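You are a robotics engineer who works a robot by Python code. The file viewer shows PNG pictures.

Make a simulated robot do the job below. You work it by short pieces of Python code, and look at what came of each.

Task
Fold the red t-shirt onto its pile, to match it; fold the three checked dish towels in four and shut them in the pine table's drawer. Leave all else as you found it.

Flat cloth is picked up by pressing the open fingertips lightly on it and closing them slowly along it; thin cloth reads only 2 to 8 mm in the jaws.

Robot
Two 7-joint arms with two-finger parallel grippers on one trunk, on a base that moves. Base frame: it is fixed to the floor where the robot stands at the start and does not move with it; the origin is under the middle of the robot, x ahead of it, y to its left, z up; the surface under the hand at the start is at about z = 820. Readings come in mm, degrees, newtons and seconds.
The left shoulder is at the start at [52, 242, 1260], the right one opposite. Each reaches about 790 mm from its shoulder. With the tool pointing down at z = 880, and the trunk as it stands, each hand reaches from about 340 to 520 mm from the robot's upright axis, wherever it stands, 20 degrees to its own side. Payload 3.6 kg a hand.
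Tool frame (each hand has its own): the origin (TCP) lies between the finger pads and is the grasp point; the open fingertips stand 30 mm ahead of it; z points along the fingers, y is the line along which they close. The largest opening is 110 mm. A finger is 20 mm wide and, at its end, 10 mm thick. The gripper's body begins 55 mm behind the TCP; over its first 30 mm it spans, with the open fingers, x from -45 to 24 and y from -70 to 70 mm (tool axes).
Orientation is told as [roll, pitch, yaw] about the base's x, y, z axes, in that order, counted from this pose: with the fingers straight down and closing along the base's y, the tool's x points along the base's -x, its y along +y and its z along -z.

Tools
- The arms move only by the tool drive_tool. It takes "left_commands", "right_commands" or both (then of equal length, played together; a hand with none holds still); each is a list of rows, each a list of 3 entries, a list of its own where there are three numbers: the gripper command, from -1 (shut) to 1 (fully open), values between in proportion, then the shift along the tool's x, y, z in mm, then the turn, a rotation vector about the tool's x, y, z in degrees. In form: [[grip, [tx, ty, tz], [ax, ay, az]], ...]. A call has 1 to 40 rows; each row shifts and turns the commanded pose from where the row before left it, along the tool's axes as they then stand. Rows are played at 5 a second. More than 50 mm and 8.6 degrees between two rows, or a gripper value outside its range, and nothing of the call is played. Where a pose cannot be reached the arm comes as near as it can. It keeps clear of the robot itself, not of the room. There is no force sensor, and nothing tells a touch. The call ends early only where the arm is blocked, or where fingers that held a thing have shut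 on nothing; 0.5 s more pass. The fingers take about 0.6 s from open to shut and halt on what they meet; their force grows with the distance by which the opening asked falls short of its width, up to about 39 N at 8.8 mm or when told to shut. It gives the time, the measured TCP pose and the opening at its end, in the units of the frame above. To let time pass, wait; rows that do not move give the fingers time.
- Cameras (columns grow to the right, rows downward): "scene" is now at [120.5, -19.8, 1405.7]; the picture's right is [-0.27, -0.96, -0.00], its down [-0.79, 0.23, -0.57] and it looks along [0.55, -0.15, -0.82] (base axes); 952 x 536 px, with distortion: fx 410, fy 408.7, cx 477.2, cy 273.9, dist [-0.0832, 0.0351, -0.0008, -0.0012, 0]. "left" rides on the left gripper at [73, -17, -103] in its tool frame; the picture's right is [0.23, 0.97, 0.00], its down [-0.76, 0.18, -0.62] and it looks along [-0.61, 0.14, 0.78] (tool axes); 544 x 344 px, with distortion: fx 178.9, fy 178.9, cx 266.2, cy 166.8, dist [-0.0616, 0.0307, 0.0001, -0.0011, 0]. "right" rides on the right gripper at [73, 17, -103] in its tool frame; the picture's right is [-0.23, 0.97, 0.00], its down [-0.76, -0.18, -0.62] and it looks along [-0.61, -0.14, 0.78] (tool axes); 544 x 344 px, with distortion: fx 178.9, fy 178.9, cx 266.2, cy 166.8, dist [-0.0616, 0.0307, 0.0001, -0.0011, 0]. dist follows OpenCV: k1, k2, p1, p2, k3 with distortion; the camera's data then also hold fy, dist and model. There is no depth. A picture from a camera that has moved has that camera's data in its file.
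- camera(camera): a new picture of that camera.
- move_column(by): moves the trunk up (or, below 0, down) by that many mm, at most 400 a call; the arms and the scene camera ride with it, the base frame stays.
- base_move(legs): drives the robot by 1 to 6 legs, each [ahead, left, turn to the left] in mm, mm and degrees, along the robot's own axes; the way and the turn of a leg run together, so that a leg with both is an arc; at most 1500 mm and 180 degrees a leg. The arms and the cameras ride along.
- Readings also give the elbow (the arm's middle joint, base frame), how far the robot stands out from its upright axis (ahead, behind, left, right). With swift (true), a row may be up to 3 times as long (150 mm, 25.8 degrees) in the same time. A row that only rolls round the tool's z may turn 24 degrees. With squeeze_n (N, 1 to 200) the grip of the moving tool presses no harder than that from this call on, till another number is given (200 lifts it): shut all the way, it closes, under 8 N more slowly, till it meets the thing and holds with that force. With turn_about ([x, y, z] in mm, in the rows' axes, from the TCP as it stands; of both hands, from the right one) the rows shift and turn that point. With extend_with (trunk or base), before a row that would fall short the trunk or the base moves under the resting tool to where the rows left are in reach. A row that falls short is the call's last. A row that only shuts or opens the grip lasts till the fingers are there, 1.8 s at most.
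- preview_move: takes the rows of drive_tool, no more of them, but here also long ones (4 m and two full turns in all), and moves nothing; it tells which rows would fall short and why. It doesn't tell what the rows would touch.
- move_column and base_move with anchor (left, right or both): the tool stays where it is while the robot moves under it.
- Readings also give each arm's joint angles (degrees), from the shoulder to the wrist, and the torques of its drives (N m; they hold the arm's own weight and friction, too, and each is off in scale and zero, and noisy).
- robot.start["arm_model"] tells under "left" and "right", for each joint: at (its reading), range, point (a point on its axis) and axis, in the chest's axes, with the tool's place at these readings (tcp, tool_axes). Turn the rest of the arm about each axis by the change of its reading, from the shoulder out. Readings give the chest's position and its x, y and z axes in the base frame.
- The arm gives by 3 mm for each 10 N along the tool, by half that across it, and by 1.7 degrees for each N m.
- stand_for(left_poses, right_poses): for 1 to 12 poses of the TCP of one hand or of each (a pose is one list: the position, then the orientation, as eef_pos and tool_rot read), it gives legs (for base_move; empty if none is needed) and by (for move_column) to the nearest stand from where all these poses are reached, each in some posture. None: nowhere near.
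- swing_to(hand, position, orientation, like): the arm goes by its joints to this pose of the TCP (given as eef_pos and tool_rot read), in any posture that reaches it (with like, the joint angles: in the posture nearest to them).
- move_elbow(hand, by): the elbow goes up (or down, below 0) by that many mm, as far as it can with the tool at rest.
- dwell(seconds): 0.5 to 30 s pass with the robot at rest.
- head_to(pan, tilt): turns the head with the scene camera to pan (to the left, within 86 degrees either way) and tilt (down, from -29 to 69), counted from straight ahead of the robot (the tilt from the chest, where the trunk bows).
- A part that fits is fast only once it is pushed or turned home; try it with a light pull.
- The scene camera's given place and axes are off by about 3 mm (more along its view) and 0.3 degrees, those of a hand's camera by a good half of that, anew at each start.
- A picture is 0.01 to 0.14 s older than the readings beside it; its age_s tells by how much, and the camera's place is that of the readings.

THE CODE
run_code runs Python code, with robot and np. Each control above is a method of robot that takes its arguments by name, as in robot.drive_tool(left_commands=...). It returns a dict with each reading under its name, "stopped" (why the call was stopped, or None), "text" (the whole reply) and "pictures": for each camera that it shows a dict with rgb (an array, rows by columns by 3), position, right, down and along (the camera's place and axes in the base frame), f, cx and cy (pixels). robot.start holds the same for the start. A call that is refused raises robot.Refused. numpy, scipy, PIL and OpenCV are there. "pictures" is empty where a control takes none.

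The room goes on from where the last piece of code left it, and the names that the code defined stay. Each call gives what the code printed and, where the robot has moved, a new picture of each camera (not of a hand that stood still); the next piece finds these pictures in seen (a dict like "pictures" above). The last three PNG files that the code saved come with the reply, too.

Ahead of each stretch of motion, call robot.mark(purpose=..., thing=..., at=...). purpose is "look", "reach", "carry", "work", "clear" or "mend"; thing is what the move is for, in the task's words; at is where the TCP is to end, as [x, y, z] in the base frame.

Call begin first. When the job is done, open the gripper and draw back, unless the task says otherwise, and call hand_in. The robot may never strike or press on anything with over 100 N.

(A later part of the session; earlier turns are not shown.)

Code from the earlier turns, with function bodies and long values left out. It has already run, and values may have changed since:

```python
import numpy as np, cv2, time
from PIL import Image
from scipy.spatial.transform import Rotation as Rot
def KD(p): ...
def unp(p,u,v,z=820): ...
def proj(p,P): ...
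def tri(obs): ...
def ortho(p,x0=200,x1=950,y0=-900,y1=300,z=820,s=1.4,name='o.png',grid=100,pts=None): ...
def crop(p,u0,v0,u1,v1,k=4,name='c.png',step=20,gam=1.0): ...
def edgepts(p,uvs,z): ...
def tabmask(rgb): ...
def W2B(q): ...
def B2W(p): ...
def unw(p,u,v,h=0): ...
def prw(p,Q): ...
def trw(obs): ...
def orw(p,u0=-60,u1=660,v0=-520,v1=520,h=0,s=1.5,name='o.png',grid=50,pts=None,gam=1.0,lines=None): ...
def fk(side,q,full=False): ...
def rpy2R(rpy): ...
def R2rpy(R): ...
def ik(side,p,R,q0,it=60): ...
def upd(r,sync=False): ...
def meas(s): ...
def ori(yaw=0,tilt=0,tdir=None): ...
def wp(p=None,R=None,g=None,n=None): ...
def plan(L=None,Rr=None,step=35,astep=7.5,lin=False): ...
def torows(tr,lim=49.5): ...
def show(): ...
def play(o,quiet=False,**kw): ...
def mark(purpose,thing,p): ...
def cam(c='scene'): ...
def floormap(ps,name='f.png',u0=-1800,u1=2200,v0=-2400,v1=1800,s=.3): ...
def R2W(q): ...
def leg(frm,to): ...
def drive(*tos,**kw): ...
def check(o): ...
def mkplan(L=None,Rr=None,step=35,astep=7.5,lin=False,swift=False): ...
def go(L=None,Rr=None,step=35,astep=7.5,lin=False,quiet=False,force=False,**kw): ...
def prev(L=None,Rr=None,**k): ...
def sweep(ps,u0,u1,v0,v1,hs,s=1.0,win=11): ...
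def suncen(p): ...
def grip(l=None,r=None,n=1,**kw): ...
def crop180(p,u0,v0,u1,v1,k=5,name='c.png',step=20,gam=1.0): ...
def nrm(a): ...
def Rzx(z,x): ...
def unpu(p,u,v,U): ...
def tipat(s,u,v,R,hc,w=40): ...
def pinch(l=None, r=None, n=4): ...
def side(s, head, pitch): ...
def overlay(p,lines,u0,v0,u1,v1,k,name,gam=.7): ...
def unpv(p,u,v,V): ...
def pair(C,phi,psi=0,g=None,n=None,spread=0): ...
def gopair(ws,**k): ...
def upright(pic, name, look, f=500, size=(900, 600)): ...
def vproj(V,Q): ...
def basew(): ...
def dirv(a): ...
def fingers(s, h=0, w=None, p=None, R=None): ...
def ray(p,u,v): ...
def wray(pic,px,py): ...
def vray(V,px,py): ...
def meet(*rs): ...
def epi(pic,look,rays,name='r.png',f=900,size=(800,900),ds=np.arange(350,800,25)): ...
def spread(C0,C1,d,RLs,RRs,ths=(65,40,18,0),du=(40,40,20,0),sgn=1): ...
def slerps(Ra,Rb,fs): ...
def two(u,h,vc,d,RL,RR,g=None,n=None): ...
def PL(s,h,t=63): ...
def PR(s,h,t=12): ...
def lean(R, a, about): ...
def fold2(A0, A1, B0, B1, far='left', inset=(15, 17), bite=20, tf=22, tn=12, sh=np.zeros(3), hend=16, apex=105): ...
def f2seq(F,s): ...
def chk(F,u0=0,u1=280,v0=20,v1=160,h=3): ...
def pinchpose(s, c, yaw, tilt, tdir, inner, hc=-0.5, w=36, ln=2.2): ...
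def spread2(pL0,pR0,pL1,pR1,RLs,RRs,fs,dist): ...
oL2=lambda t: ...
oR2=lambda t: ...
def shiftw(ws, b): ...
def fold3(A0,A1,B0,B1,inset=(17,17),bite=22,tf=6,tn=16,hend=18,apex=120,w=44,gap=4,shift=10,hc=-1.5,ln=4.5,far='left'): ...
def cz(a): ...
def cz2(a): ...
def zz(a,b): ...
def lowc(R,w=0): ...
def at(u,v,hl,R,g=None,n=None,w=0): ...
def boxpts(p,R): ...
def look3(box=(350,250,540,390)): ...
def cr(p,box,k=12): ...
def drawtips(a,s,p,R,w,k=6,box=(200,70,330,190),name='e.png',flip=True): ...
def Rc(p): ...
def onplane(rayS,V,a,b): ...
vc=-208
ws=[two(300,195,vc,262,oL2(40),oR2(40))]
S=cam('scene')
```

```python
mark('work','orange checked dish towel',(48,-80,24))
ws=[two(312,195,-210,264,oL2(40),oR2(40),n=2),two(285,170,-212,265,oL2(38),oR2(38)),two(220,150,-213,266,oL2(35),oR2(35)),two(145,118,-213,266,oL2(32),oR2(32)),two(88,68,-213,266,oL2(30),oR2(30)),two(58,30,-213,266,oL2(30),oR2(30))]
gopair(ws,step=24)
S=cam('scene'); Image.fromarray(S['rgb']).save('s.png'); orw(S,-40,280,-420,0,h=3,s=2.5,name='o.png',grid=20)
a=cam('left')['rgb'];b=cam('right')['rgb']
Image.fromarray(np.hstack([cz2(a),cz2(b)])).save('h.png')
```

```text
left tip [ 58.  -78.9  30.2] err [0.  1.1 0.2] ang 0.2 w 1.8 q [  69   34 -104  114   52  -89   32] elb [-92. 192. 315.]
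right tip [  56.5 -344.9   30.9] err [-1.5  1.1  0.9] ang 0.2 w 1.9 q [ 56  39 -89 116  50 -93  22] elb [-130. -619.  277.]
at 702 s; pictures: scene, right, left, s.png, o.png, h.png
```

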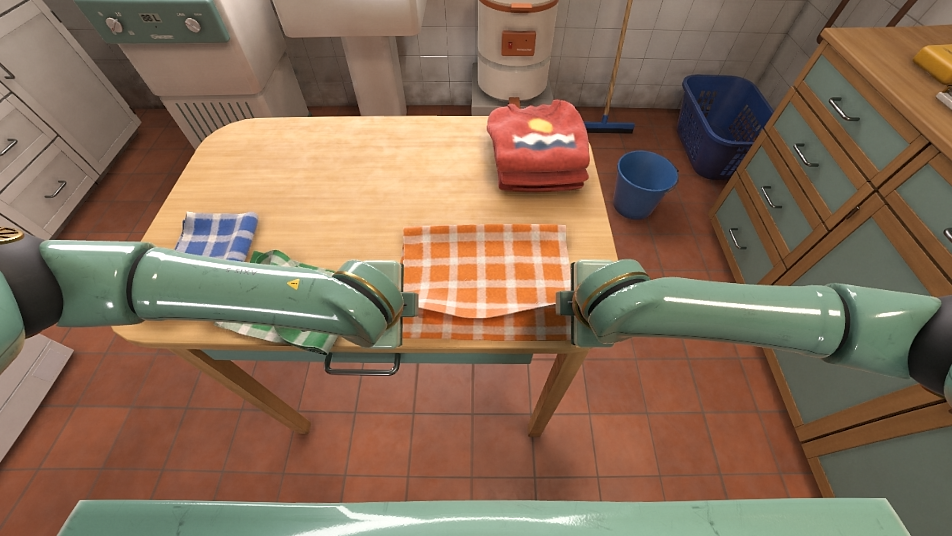

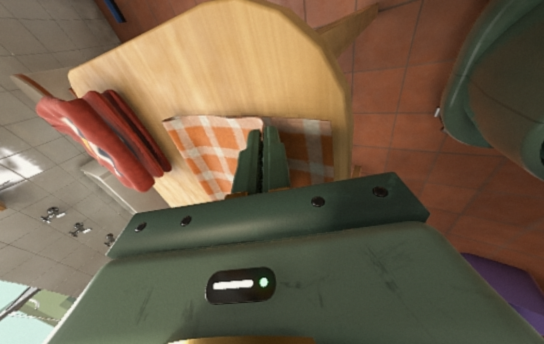

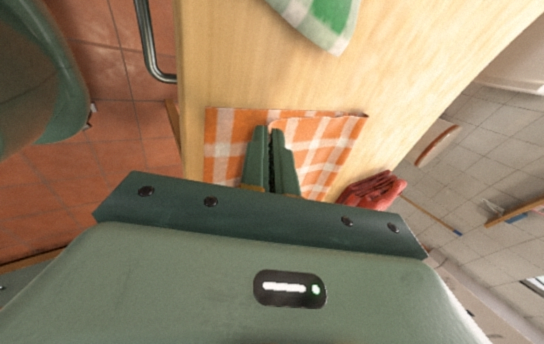

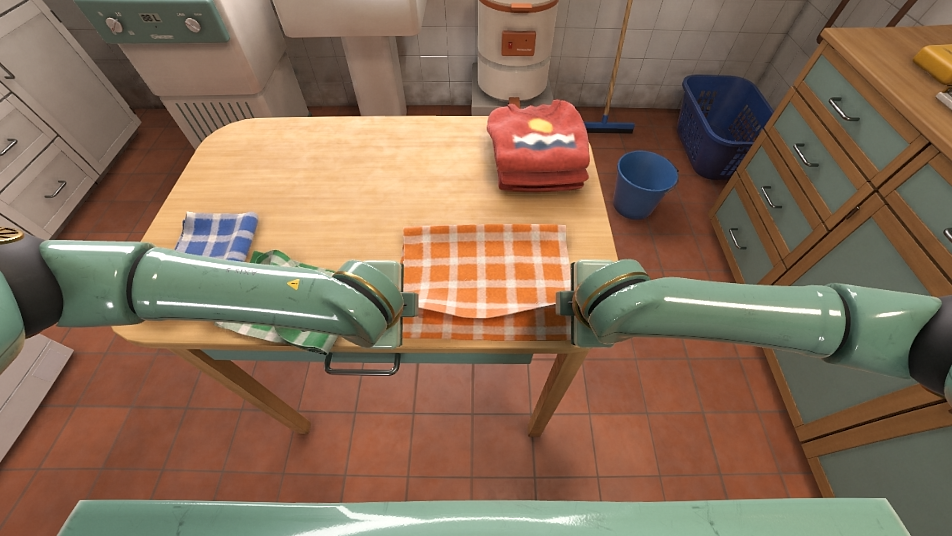

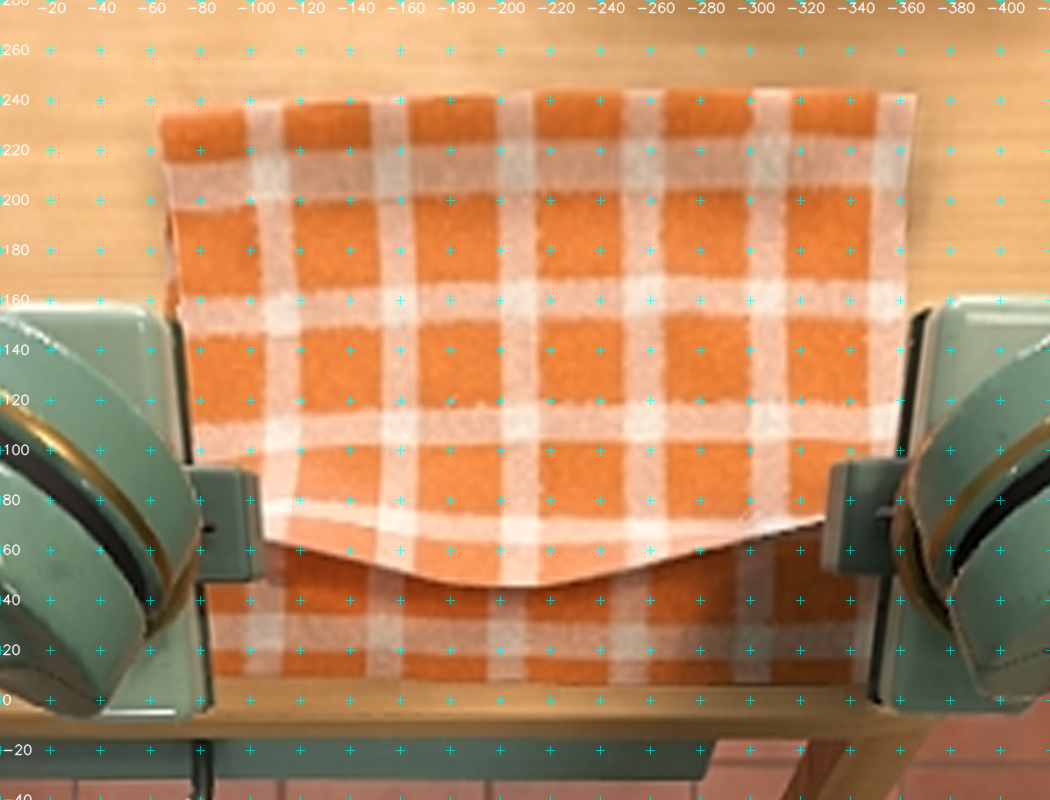

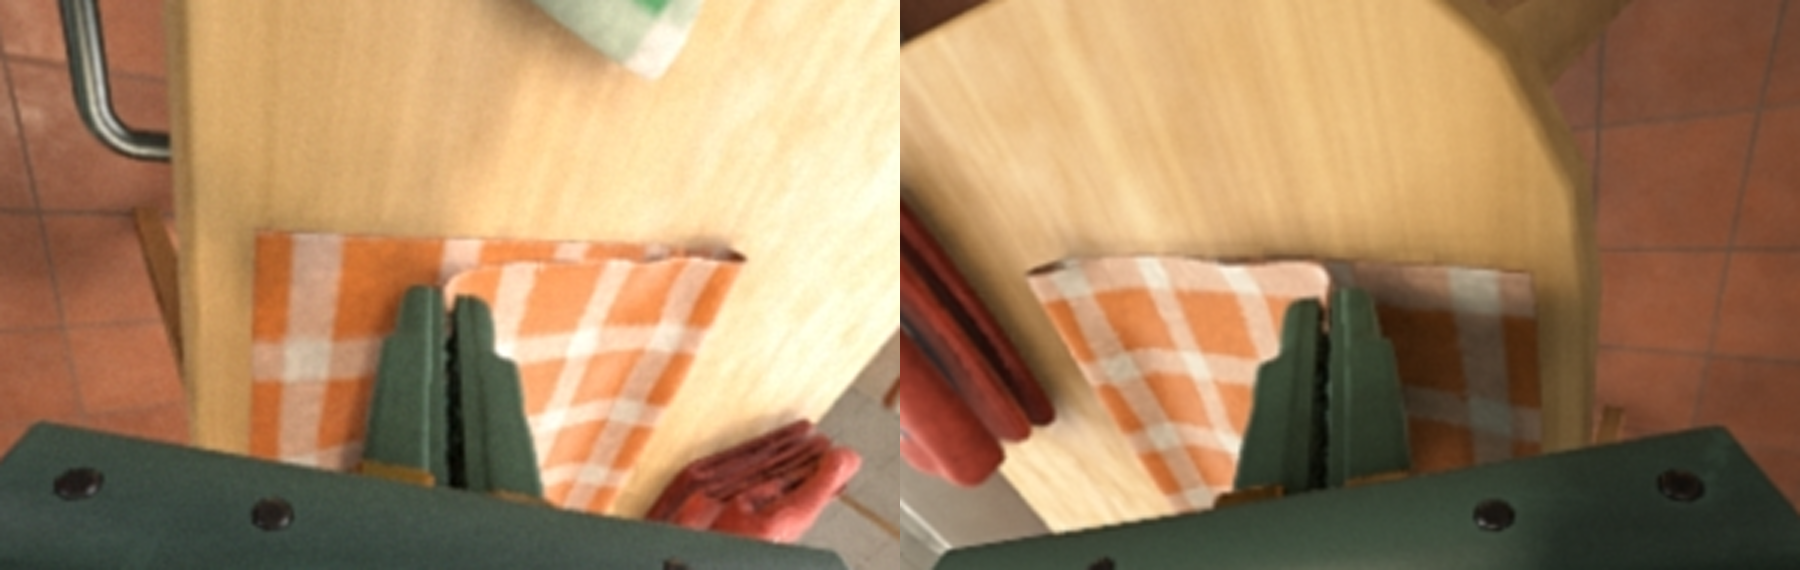

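```python
go([wp((44,-75,29))],[wp((39,-346,29))],step=12)
S=cam('scene'); orw(S,-40,280,-420,0,h=5,s=2.5,name='o.png',grid=20)
```

```text
left tip [ 44.1 -73.7  29.4] err [0.1 1.3 0.4] ang 0.1 w 1.8 q [  68   36 -105  117   52  -91   33] elb [-98. 199. 313.]
right tip [  38.3 -344.8   29.3] err [-0.7  1.2  0.3] ang 0.2 w 1.9 q [ 54  40 -90 119  49 -96  25] elb [-136. -622.  273.]
at 703 s; pictures: scene, right, left, o.png
```

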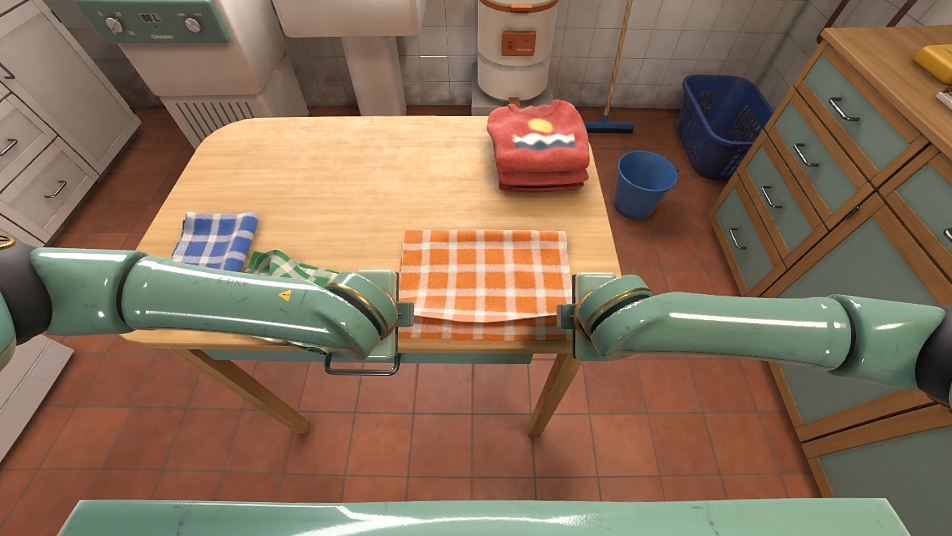

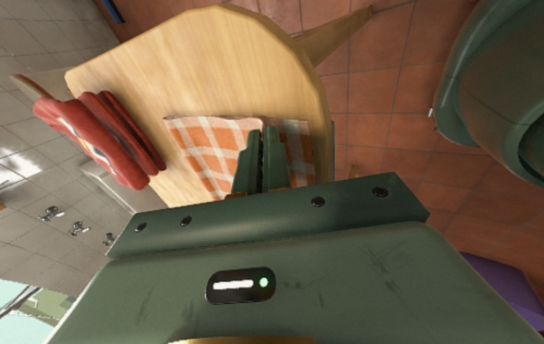

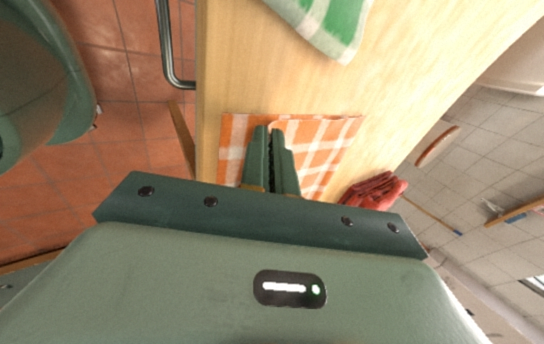

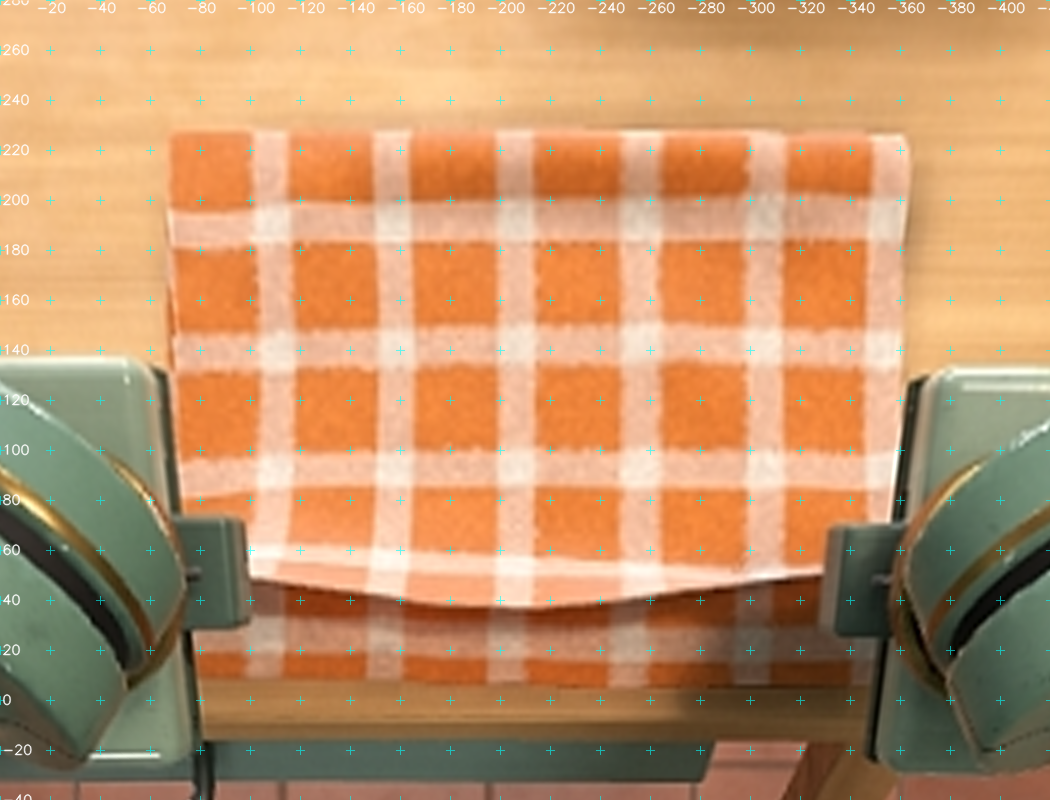

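```python
go([wp((40,-75,16))],[wp((34,-346,16))],step=15,quiet=True)
mark('clear','orange checked dish towel',(15,-75,85))
go([wp((35,-75,16),g=22,n=3),wp((21,-75,36),n=2),wp((12,-75,85),oL2(22),n=2)],[wp((29,-346,16),g=22,n=3),wp((15,-346,36),n=2),wp((8,-346,85),oR2(22),n=2)])
S=cam('scene'); Image.fromarray(S['rgb']).save('s.png'); orw(S,-40,280,-420,0,h=4,s=2.5,name='o.png',grid=20)
PR4=cam('right');PL4=cam('left')
orw(PR4,-20,260,-420,-260,h=4,s=3,name='t.png',grid=20); a=np.array(Image.open('t.png'))
orw(PL4,-20,260,-160,0,h=4,s=3,name='t.png',grid=20); b=np.array(Image.open('t.png'))
Image.fromarray(np.hstack([b,a])).save('h.png')
```

```text
left tip [ 11.8 -73.7  85.2] err [-0.2  1.3  0.2] ang 0.2 w 21.6 q [  75   38 -100  126   71  -99   35] elb [-91. 211. 344.]
right tip [   8.  -345.2   85.5] err [0.  0.8 0.5] ang 0.2 w 22.2 q [  61   42  -86  128   71 -108   30] elb [-123. -631.  301.]
at 711 s; pictures: scene, right, left, o.png, t.png, h.png
```

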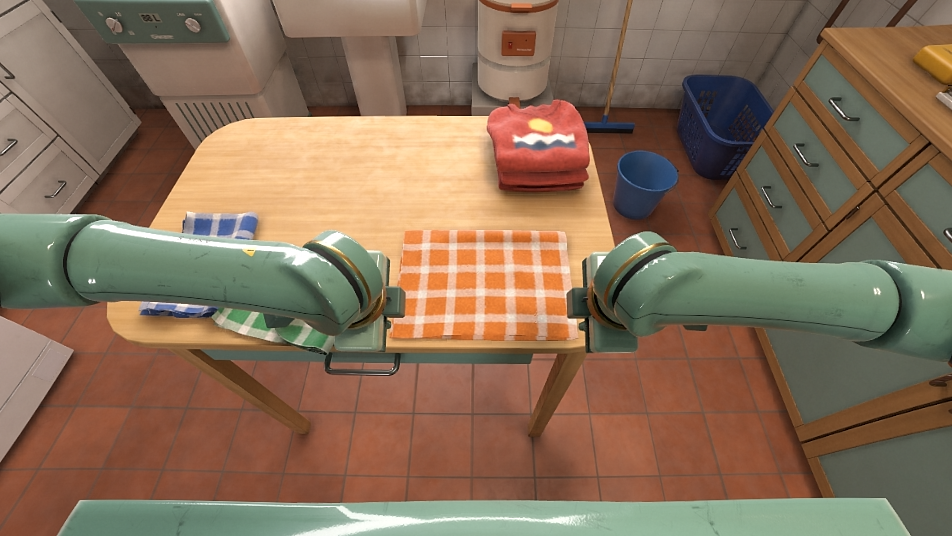

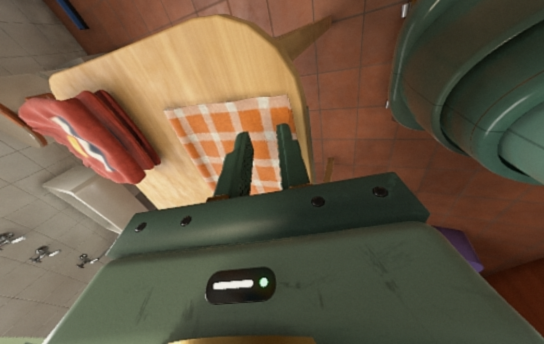

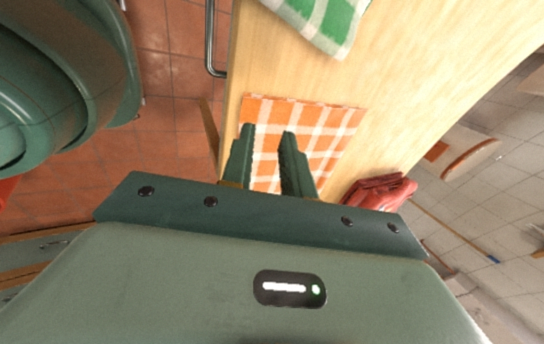

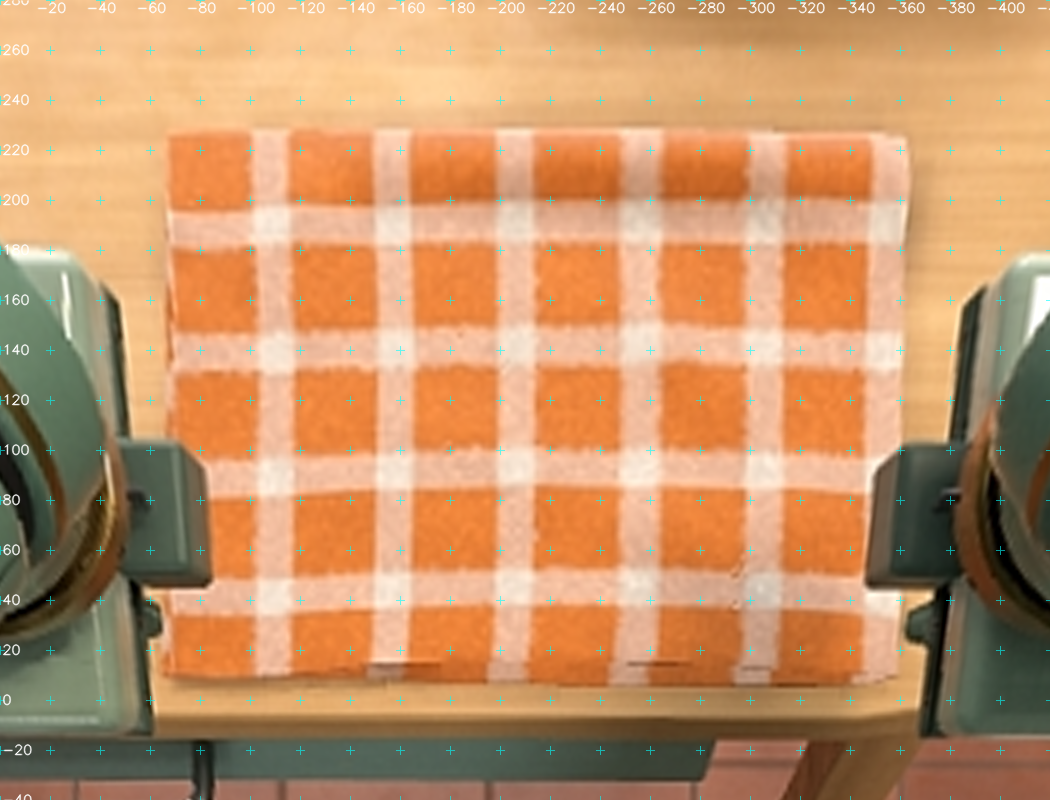

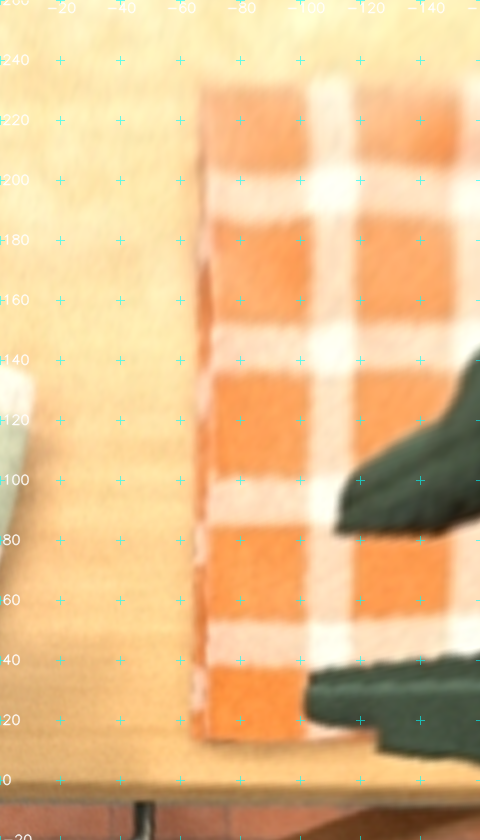

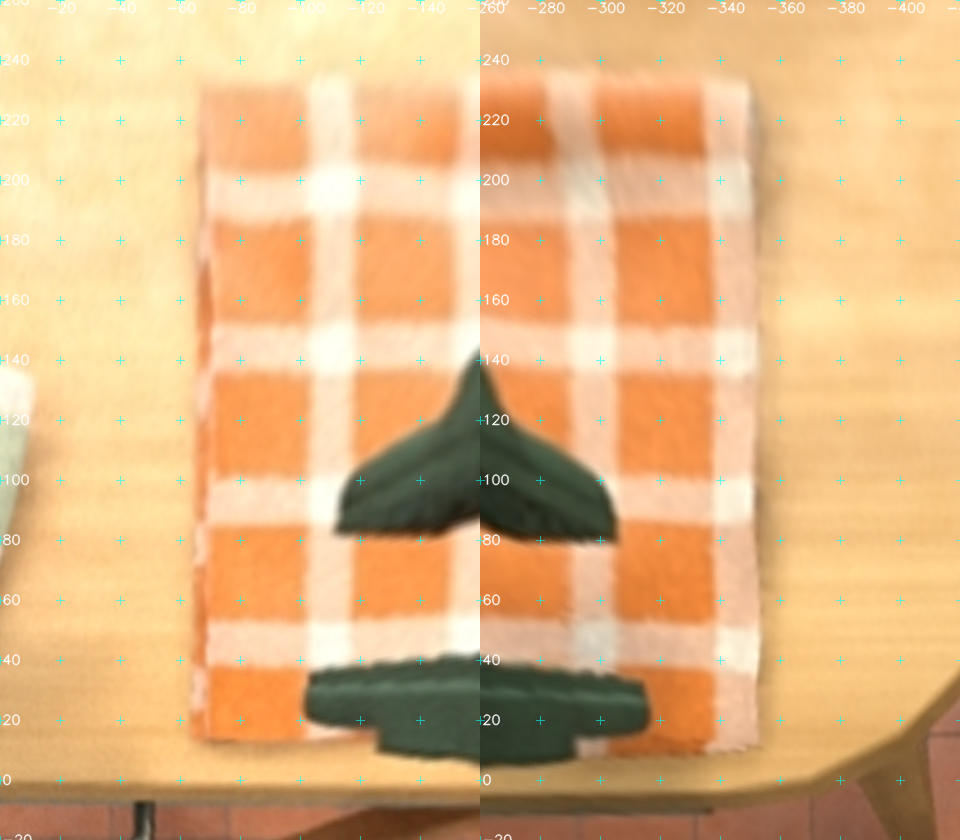

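```python
F=fold3((9,-62),(226,-64),(8,-358),(225,-360),inset=(18,20),bite=30,tf=22,tn=12,hend=20,apex=105,w=40,gap=4,shift=16,hc=-1.5,ln=3.0)
for s in F: print(s,F[s]['down']['p'],[a['p'].round() for a in F[s]['arc']])
for b in [(-305,-212,0)]:
    out={}
    for s in F:
        f=F[s]
        mid=wp((170,-75,85),ori(-135,22,0),g=40) if s=='left' else wp((60,-210,85),ori(45,14,0),g=40)
        out[s]=shiftw([mid,f['pre'],f['down'],f['close']]+f['arc'],b)
    print(b); prev(out['left'],out['right'],step=49,astep=8.4)
```

```text
right [ 28.4 -76.7   2.1] [array([  28., -104.,   42.]), array([  28., -132.,   84.]), array([  28., -175.,  105.]), array([  28., -252.,  105.]), array([  28., -289.,   82.]), array([  28., -315.,   44.]), array([  28., -327.,   20.])]
left [209.9 -83.8   3.8] [array([ 210., -112.,   42.]), array([ 210., -140.,   84.]), array([ 210., -182.,  105.]), array([ 209., -259.,  105.]), array([ 209., -296.,   82.]), array([ 209., -322.,   44.]), array([ 209., -334.,   20.])]
(-305, -212, 0)
28 rows: every row is in reach
at 711 s; pictures: scene
```

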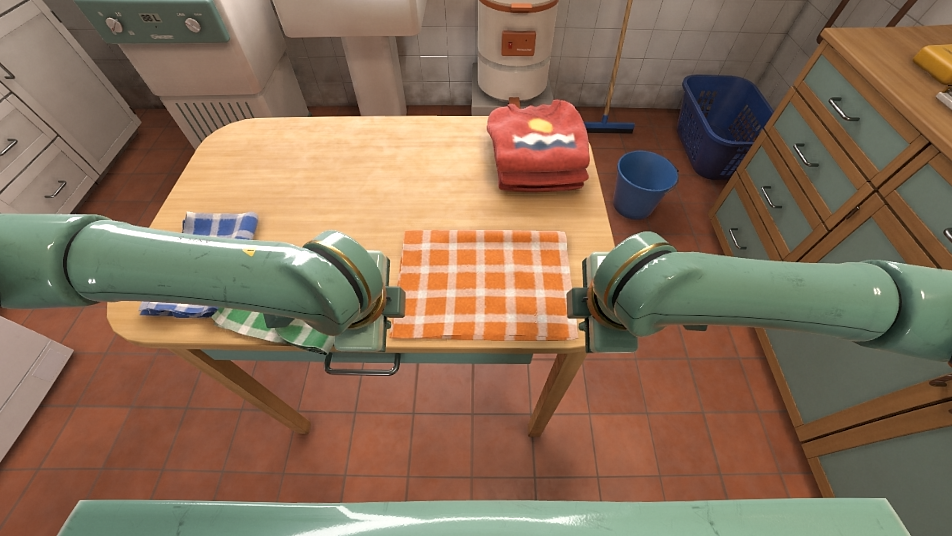

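```python
mark('reach','orange checked dish towel',F['left']['pre']['p'])
drive((-305,-212,0))
for s in F: F[s]['pre']=wp(F[s]['down']['p']+[0,0,30],F[s]['pre']['R'],g=40)
go([wp((170,-80,80),ori(-135,22,0),g=40),F['left']['pre']],[wp((60,-210,80),ori(45,14,0),g=40),F['right']['pre']],step=45,astep=8)
chk(F)
Rpre={s:meas(s)[1].copy() for s in F}
```

```text
base [-303.6 -208.9    0.4] None [420.0, 310.0, 480.0, 490.0]
left tip [209.6 -84.5  33.6] err [-0.2 -0.7 -0.2] ang 0.3 w 39.6 q [  78   31 -105   96   69  -71  -80] elb [ 15. 168. 352.]
right tip [ 28.6 -76.5  31.4] err [ 0.2  0.2 -0.8] ang 0.3 w 40.2 q [  55  -13  -90   81   79 -120  133] elb [ -23. -353.  250.]
at 715 s; pictures: scene, right, left, t.png, h.png
```

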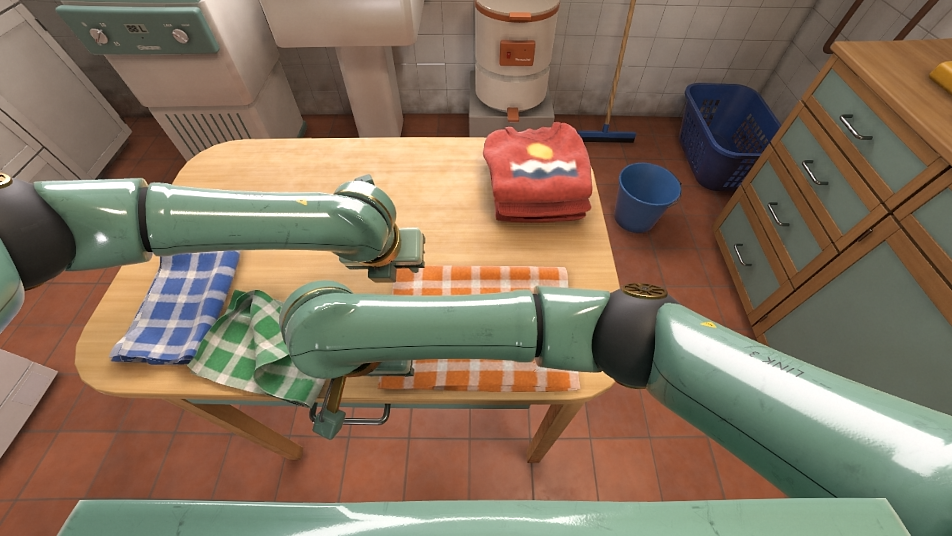

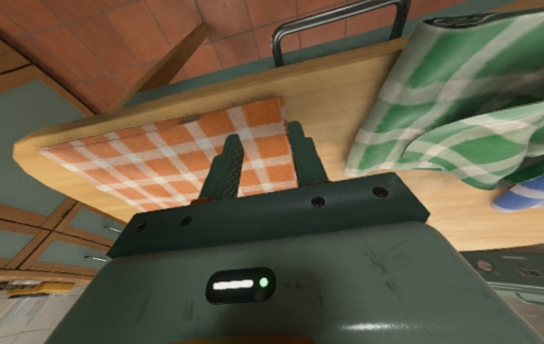

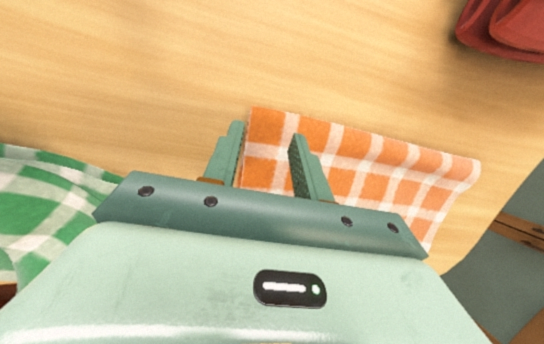

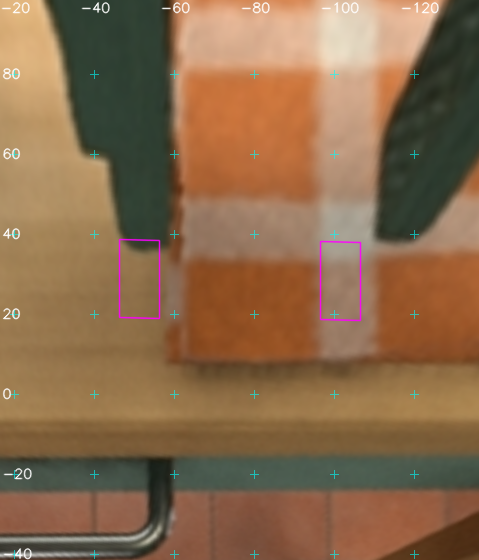

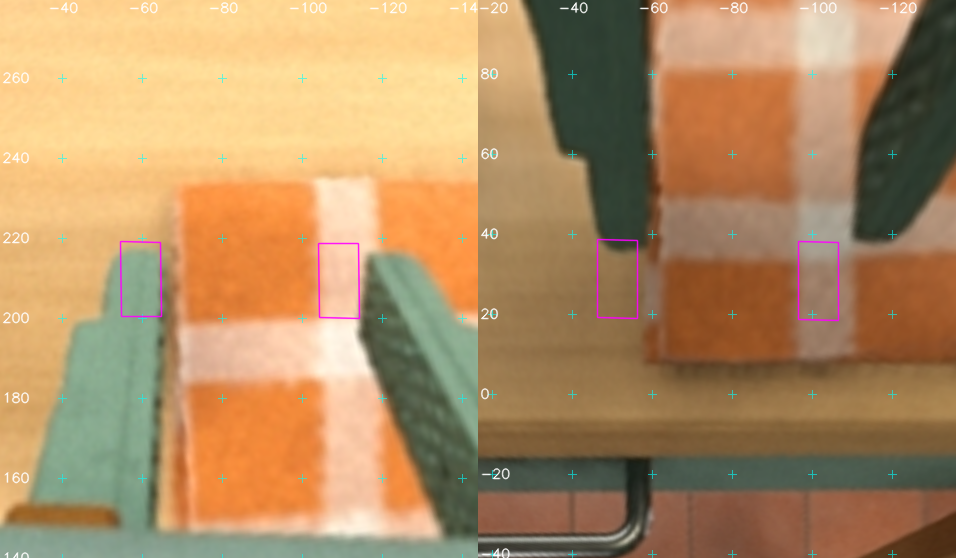

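```python
dL=np.array([2,1.5,0.]); dR=np.array([0,3,0.])
for k in('down','close'):
    F['left'][k]['p']+=dL; F['right'][k]['p']+=dR
for a in F['left']['arc']: a['p']+=[2,0,0]
go([wp(F['left']['down']['p']+[0,0,10]),F['left']['down']],[wp(F['right']['down']['p']+[0,0,10]),F['right']['down']],step=18)
for s in F:
    p_,R_=meas(s); print(s,'turn since pre',np.degrees(Rot.from_matrix(R_@Rpre[s].T).as_rotvec()).round(2),'tips h',[(p_+sg*b*R_[:,1])[2].round(1)-10*abs(R_[2,0]).round(2) for sg in(1,-1) for b in (20,30)], R_[:,1].round(3))
a0=cam('left')['rgb'];b0=cam('right')['rgb']
Image.fromarray(np.hstack([cz(a0),cz(b0)])).save('h.png')
```

```text
left tip [211.7 -83.3   6.3] err [-0.2 -1.   2.5] ang 0.3 w 39.7 q [  75   29 -106   92   65  -67  -81] elb [ 12. 160. 336.]
right tip [ 28.4 -73.3   6.8] err [0.1 0.4 4.7] ang 0.3 w 39.7 q [  53  -14  -91   77   74 -114  128] elb [ -33. -351.  242.]
right turn since pre [ 0.4 -0.3  0.3] tips h [np.float64(3.6999999999999997), np.float64(3.1999999999999997), np.float64(5.699999999999999), np.float64(6.200000000000001)] [ 0.  1. -0.]
left turn since pre [ 0.1 -0.2  0.2] tips h [np.float64(3.5999999999999996), np.float64(4.1), np.float64(1.5999999999999996), np.float64(1.0999999999999996)] [-0.  -1.   0.1]
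at 717 s; pictures: scene, right, left, h.png
```

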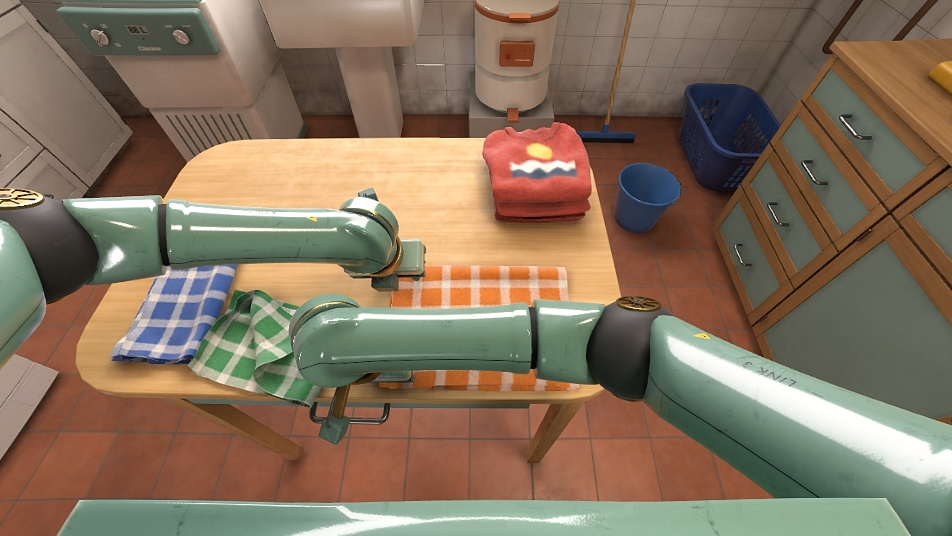

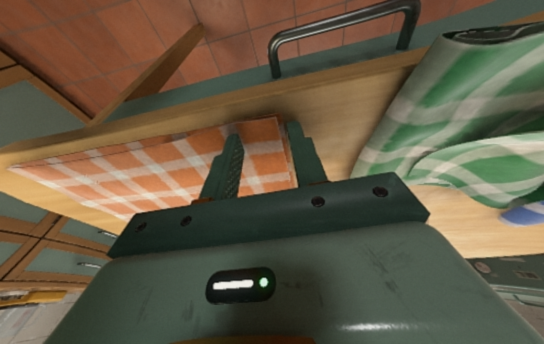

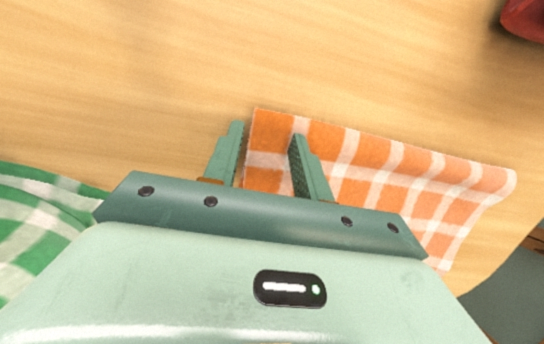

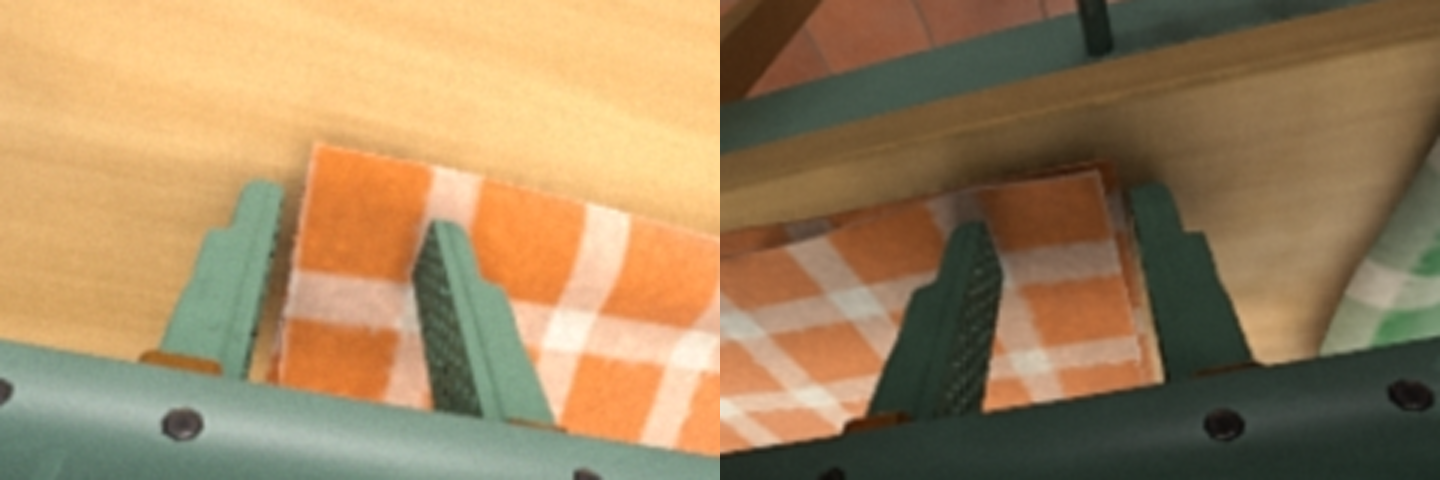

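```python
F['right']['close']['p'][2]+=2; F['left']['close']['p'][2]+=1
go([F['left']['close']],[F['right']['close']])
a0=cam('left')['rgb'];b0=cam('right')['rgb']
mark('work','orange checked dish towel',F['left']['arc'][-1]['p'])
go([wp(F['left']['close']['p']+[0,-5,26],F['left']['arc'][0]['R'])],[wp(F['right']['close']['p']+[0,-5,28],F['right']['arc'][0]['R'])],step=14)
a=cam('left')['rgb'];b=cam('right')['rgb']
Image.fromarray(np.vstack([np.hstack([cz(a0),cz(b0)]),np.hstack([cz(a),cz(b)])])).save('h.png')
```

```text
left tip [210.6 -97.9   7.1] err [-1.1  0.4  3.3] ang 0.2 w 3.6 q [  75   28 -105   91   66  -68  -80] elb [ 17. 150. 334.]
right tip [ 28.7 -87.8   7.1] err [0.5 1.8 4. ] ang 0.3 w 2.2 q [  53  -11  -91   81   74 -115  130] elb [ -29. -365.  239.]
left tip [ 211.6 -104.4   30. ] err [-0.1 -1.1  0.2] ang 0.2 w 3.5 q [  78   26 -106   94   70  -75  -77] elb [ 25. 143. 347.]
right tip [ 28.6 -95.2  30.8] err [ 0.4 -0.6 -0.4] ang 0.3 w 2.2 q [  54   -7  -89   89   77 -118  133] elb [ -19. -384.  242.]
at 719 s; pictures: scene, right, left, h.png
```

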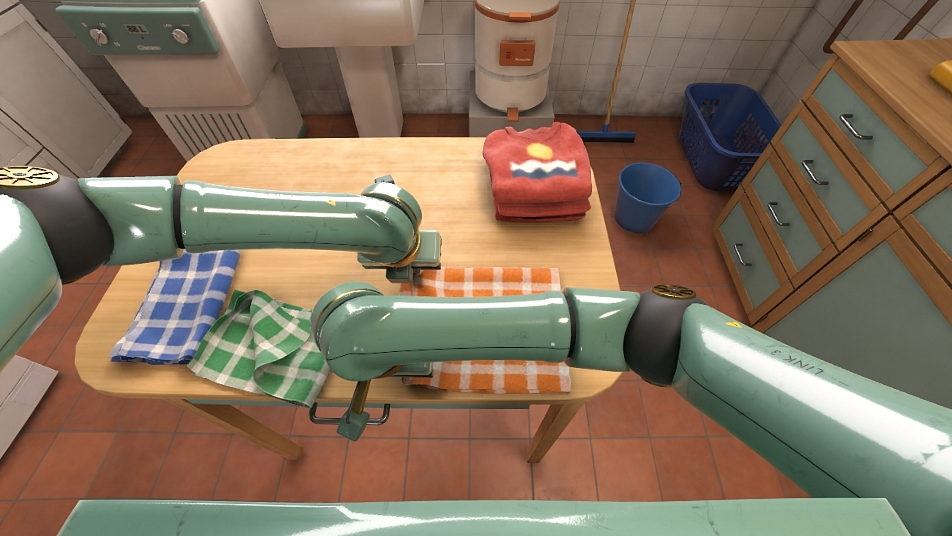

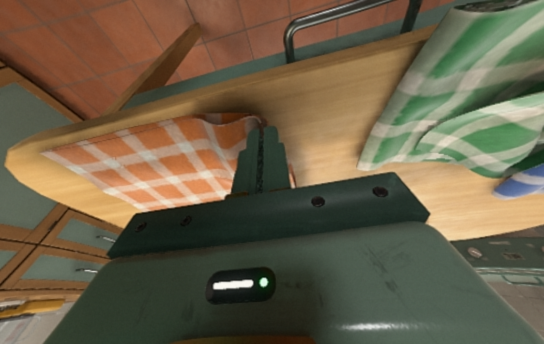

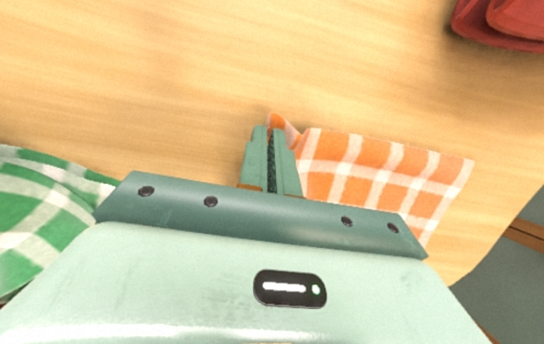

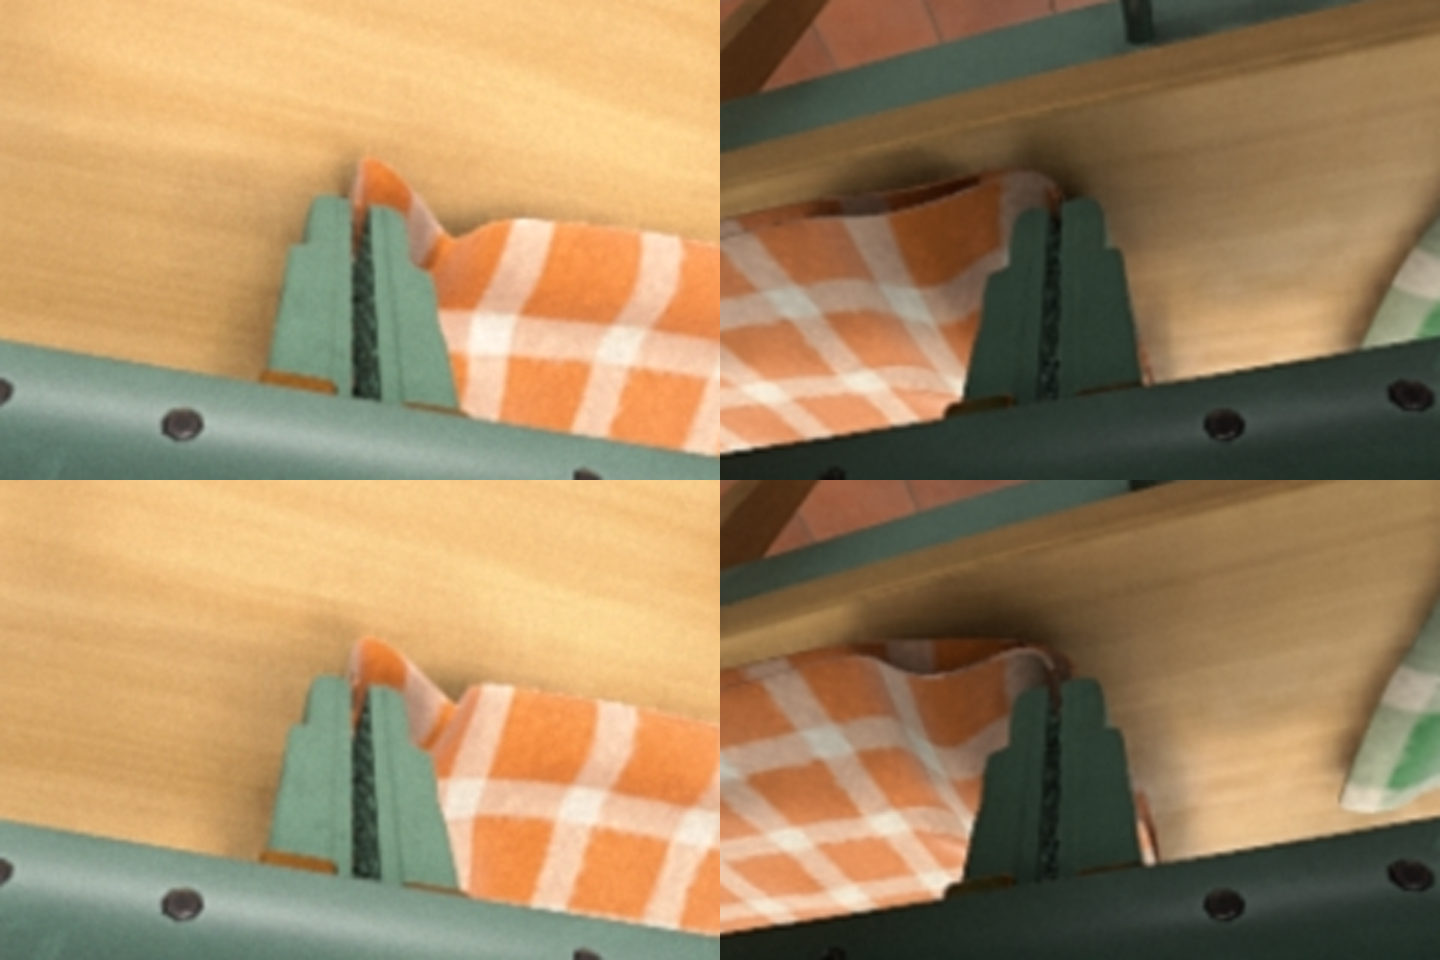

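```python
S=cam('scene'); orw(S,-40,280,-420,0,h=4,s=2.5,name='o.png',grid=20)
RLf=F['left']['arc'][-1]['R']; RRf=F['right']['arc'][-1]['R']
path=[(-122,68),(-160,98),(-215,100),(-265,72),(-292,40),(-301,26)]
go([wp((211,v-6,h),RLf) for v,h in path],[wp((27,v,h),RRf) for v,h in path],step=22)
ims=[]
for c,h in(('scene',10),('right',10),('left',10)):
    orw(cam(c),-20,260,-400,-160,h=h,s=2.5,name='t.png',grid=20); ims.append(np.array(Image.open('t.png')))
Image.fromarray(np.hstack(ims)).save('h.png')
```

```text
left tip [ 210.  -308.5   25.5] err [-1.  -1.5 -0.5] ang 0.3 w 3.5 q [  75  -11 -104   59   77  -79  -76] elb [ 27. -54. 329.]
right tip [  28.5 -301.9   26.3] err [ 1.5 -0.9  0.3] ang 0.4 w 2.2 q [  48   31  -84  122   73 -116  125] elb [ -55. -588.  238.]
at 723 s; pictures: scene, right, left, o.png, t.png, h.png
```

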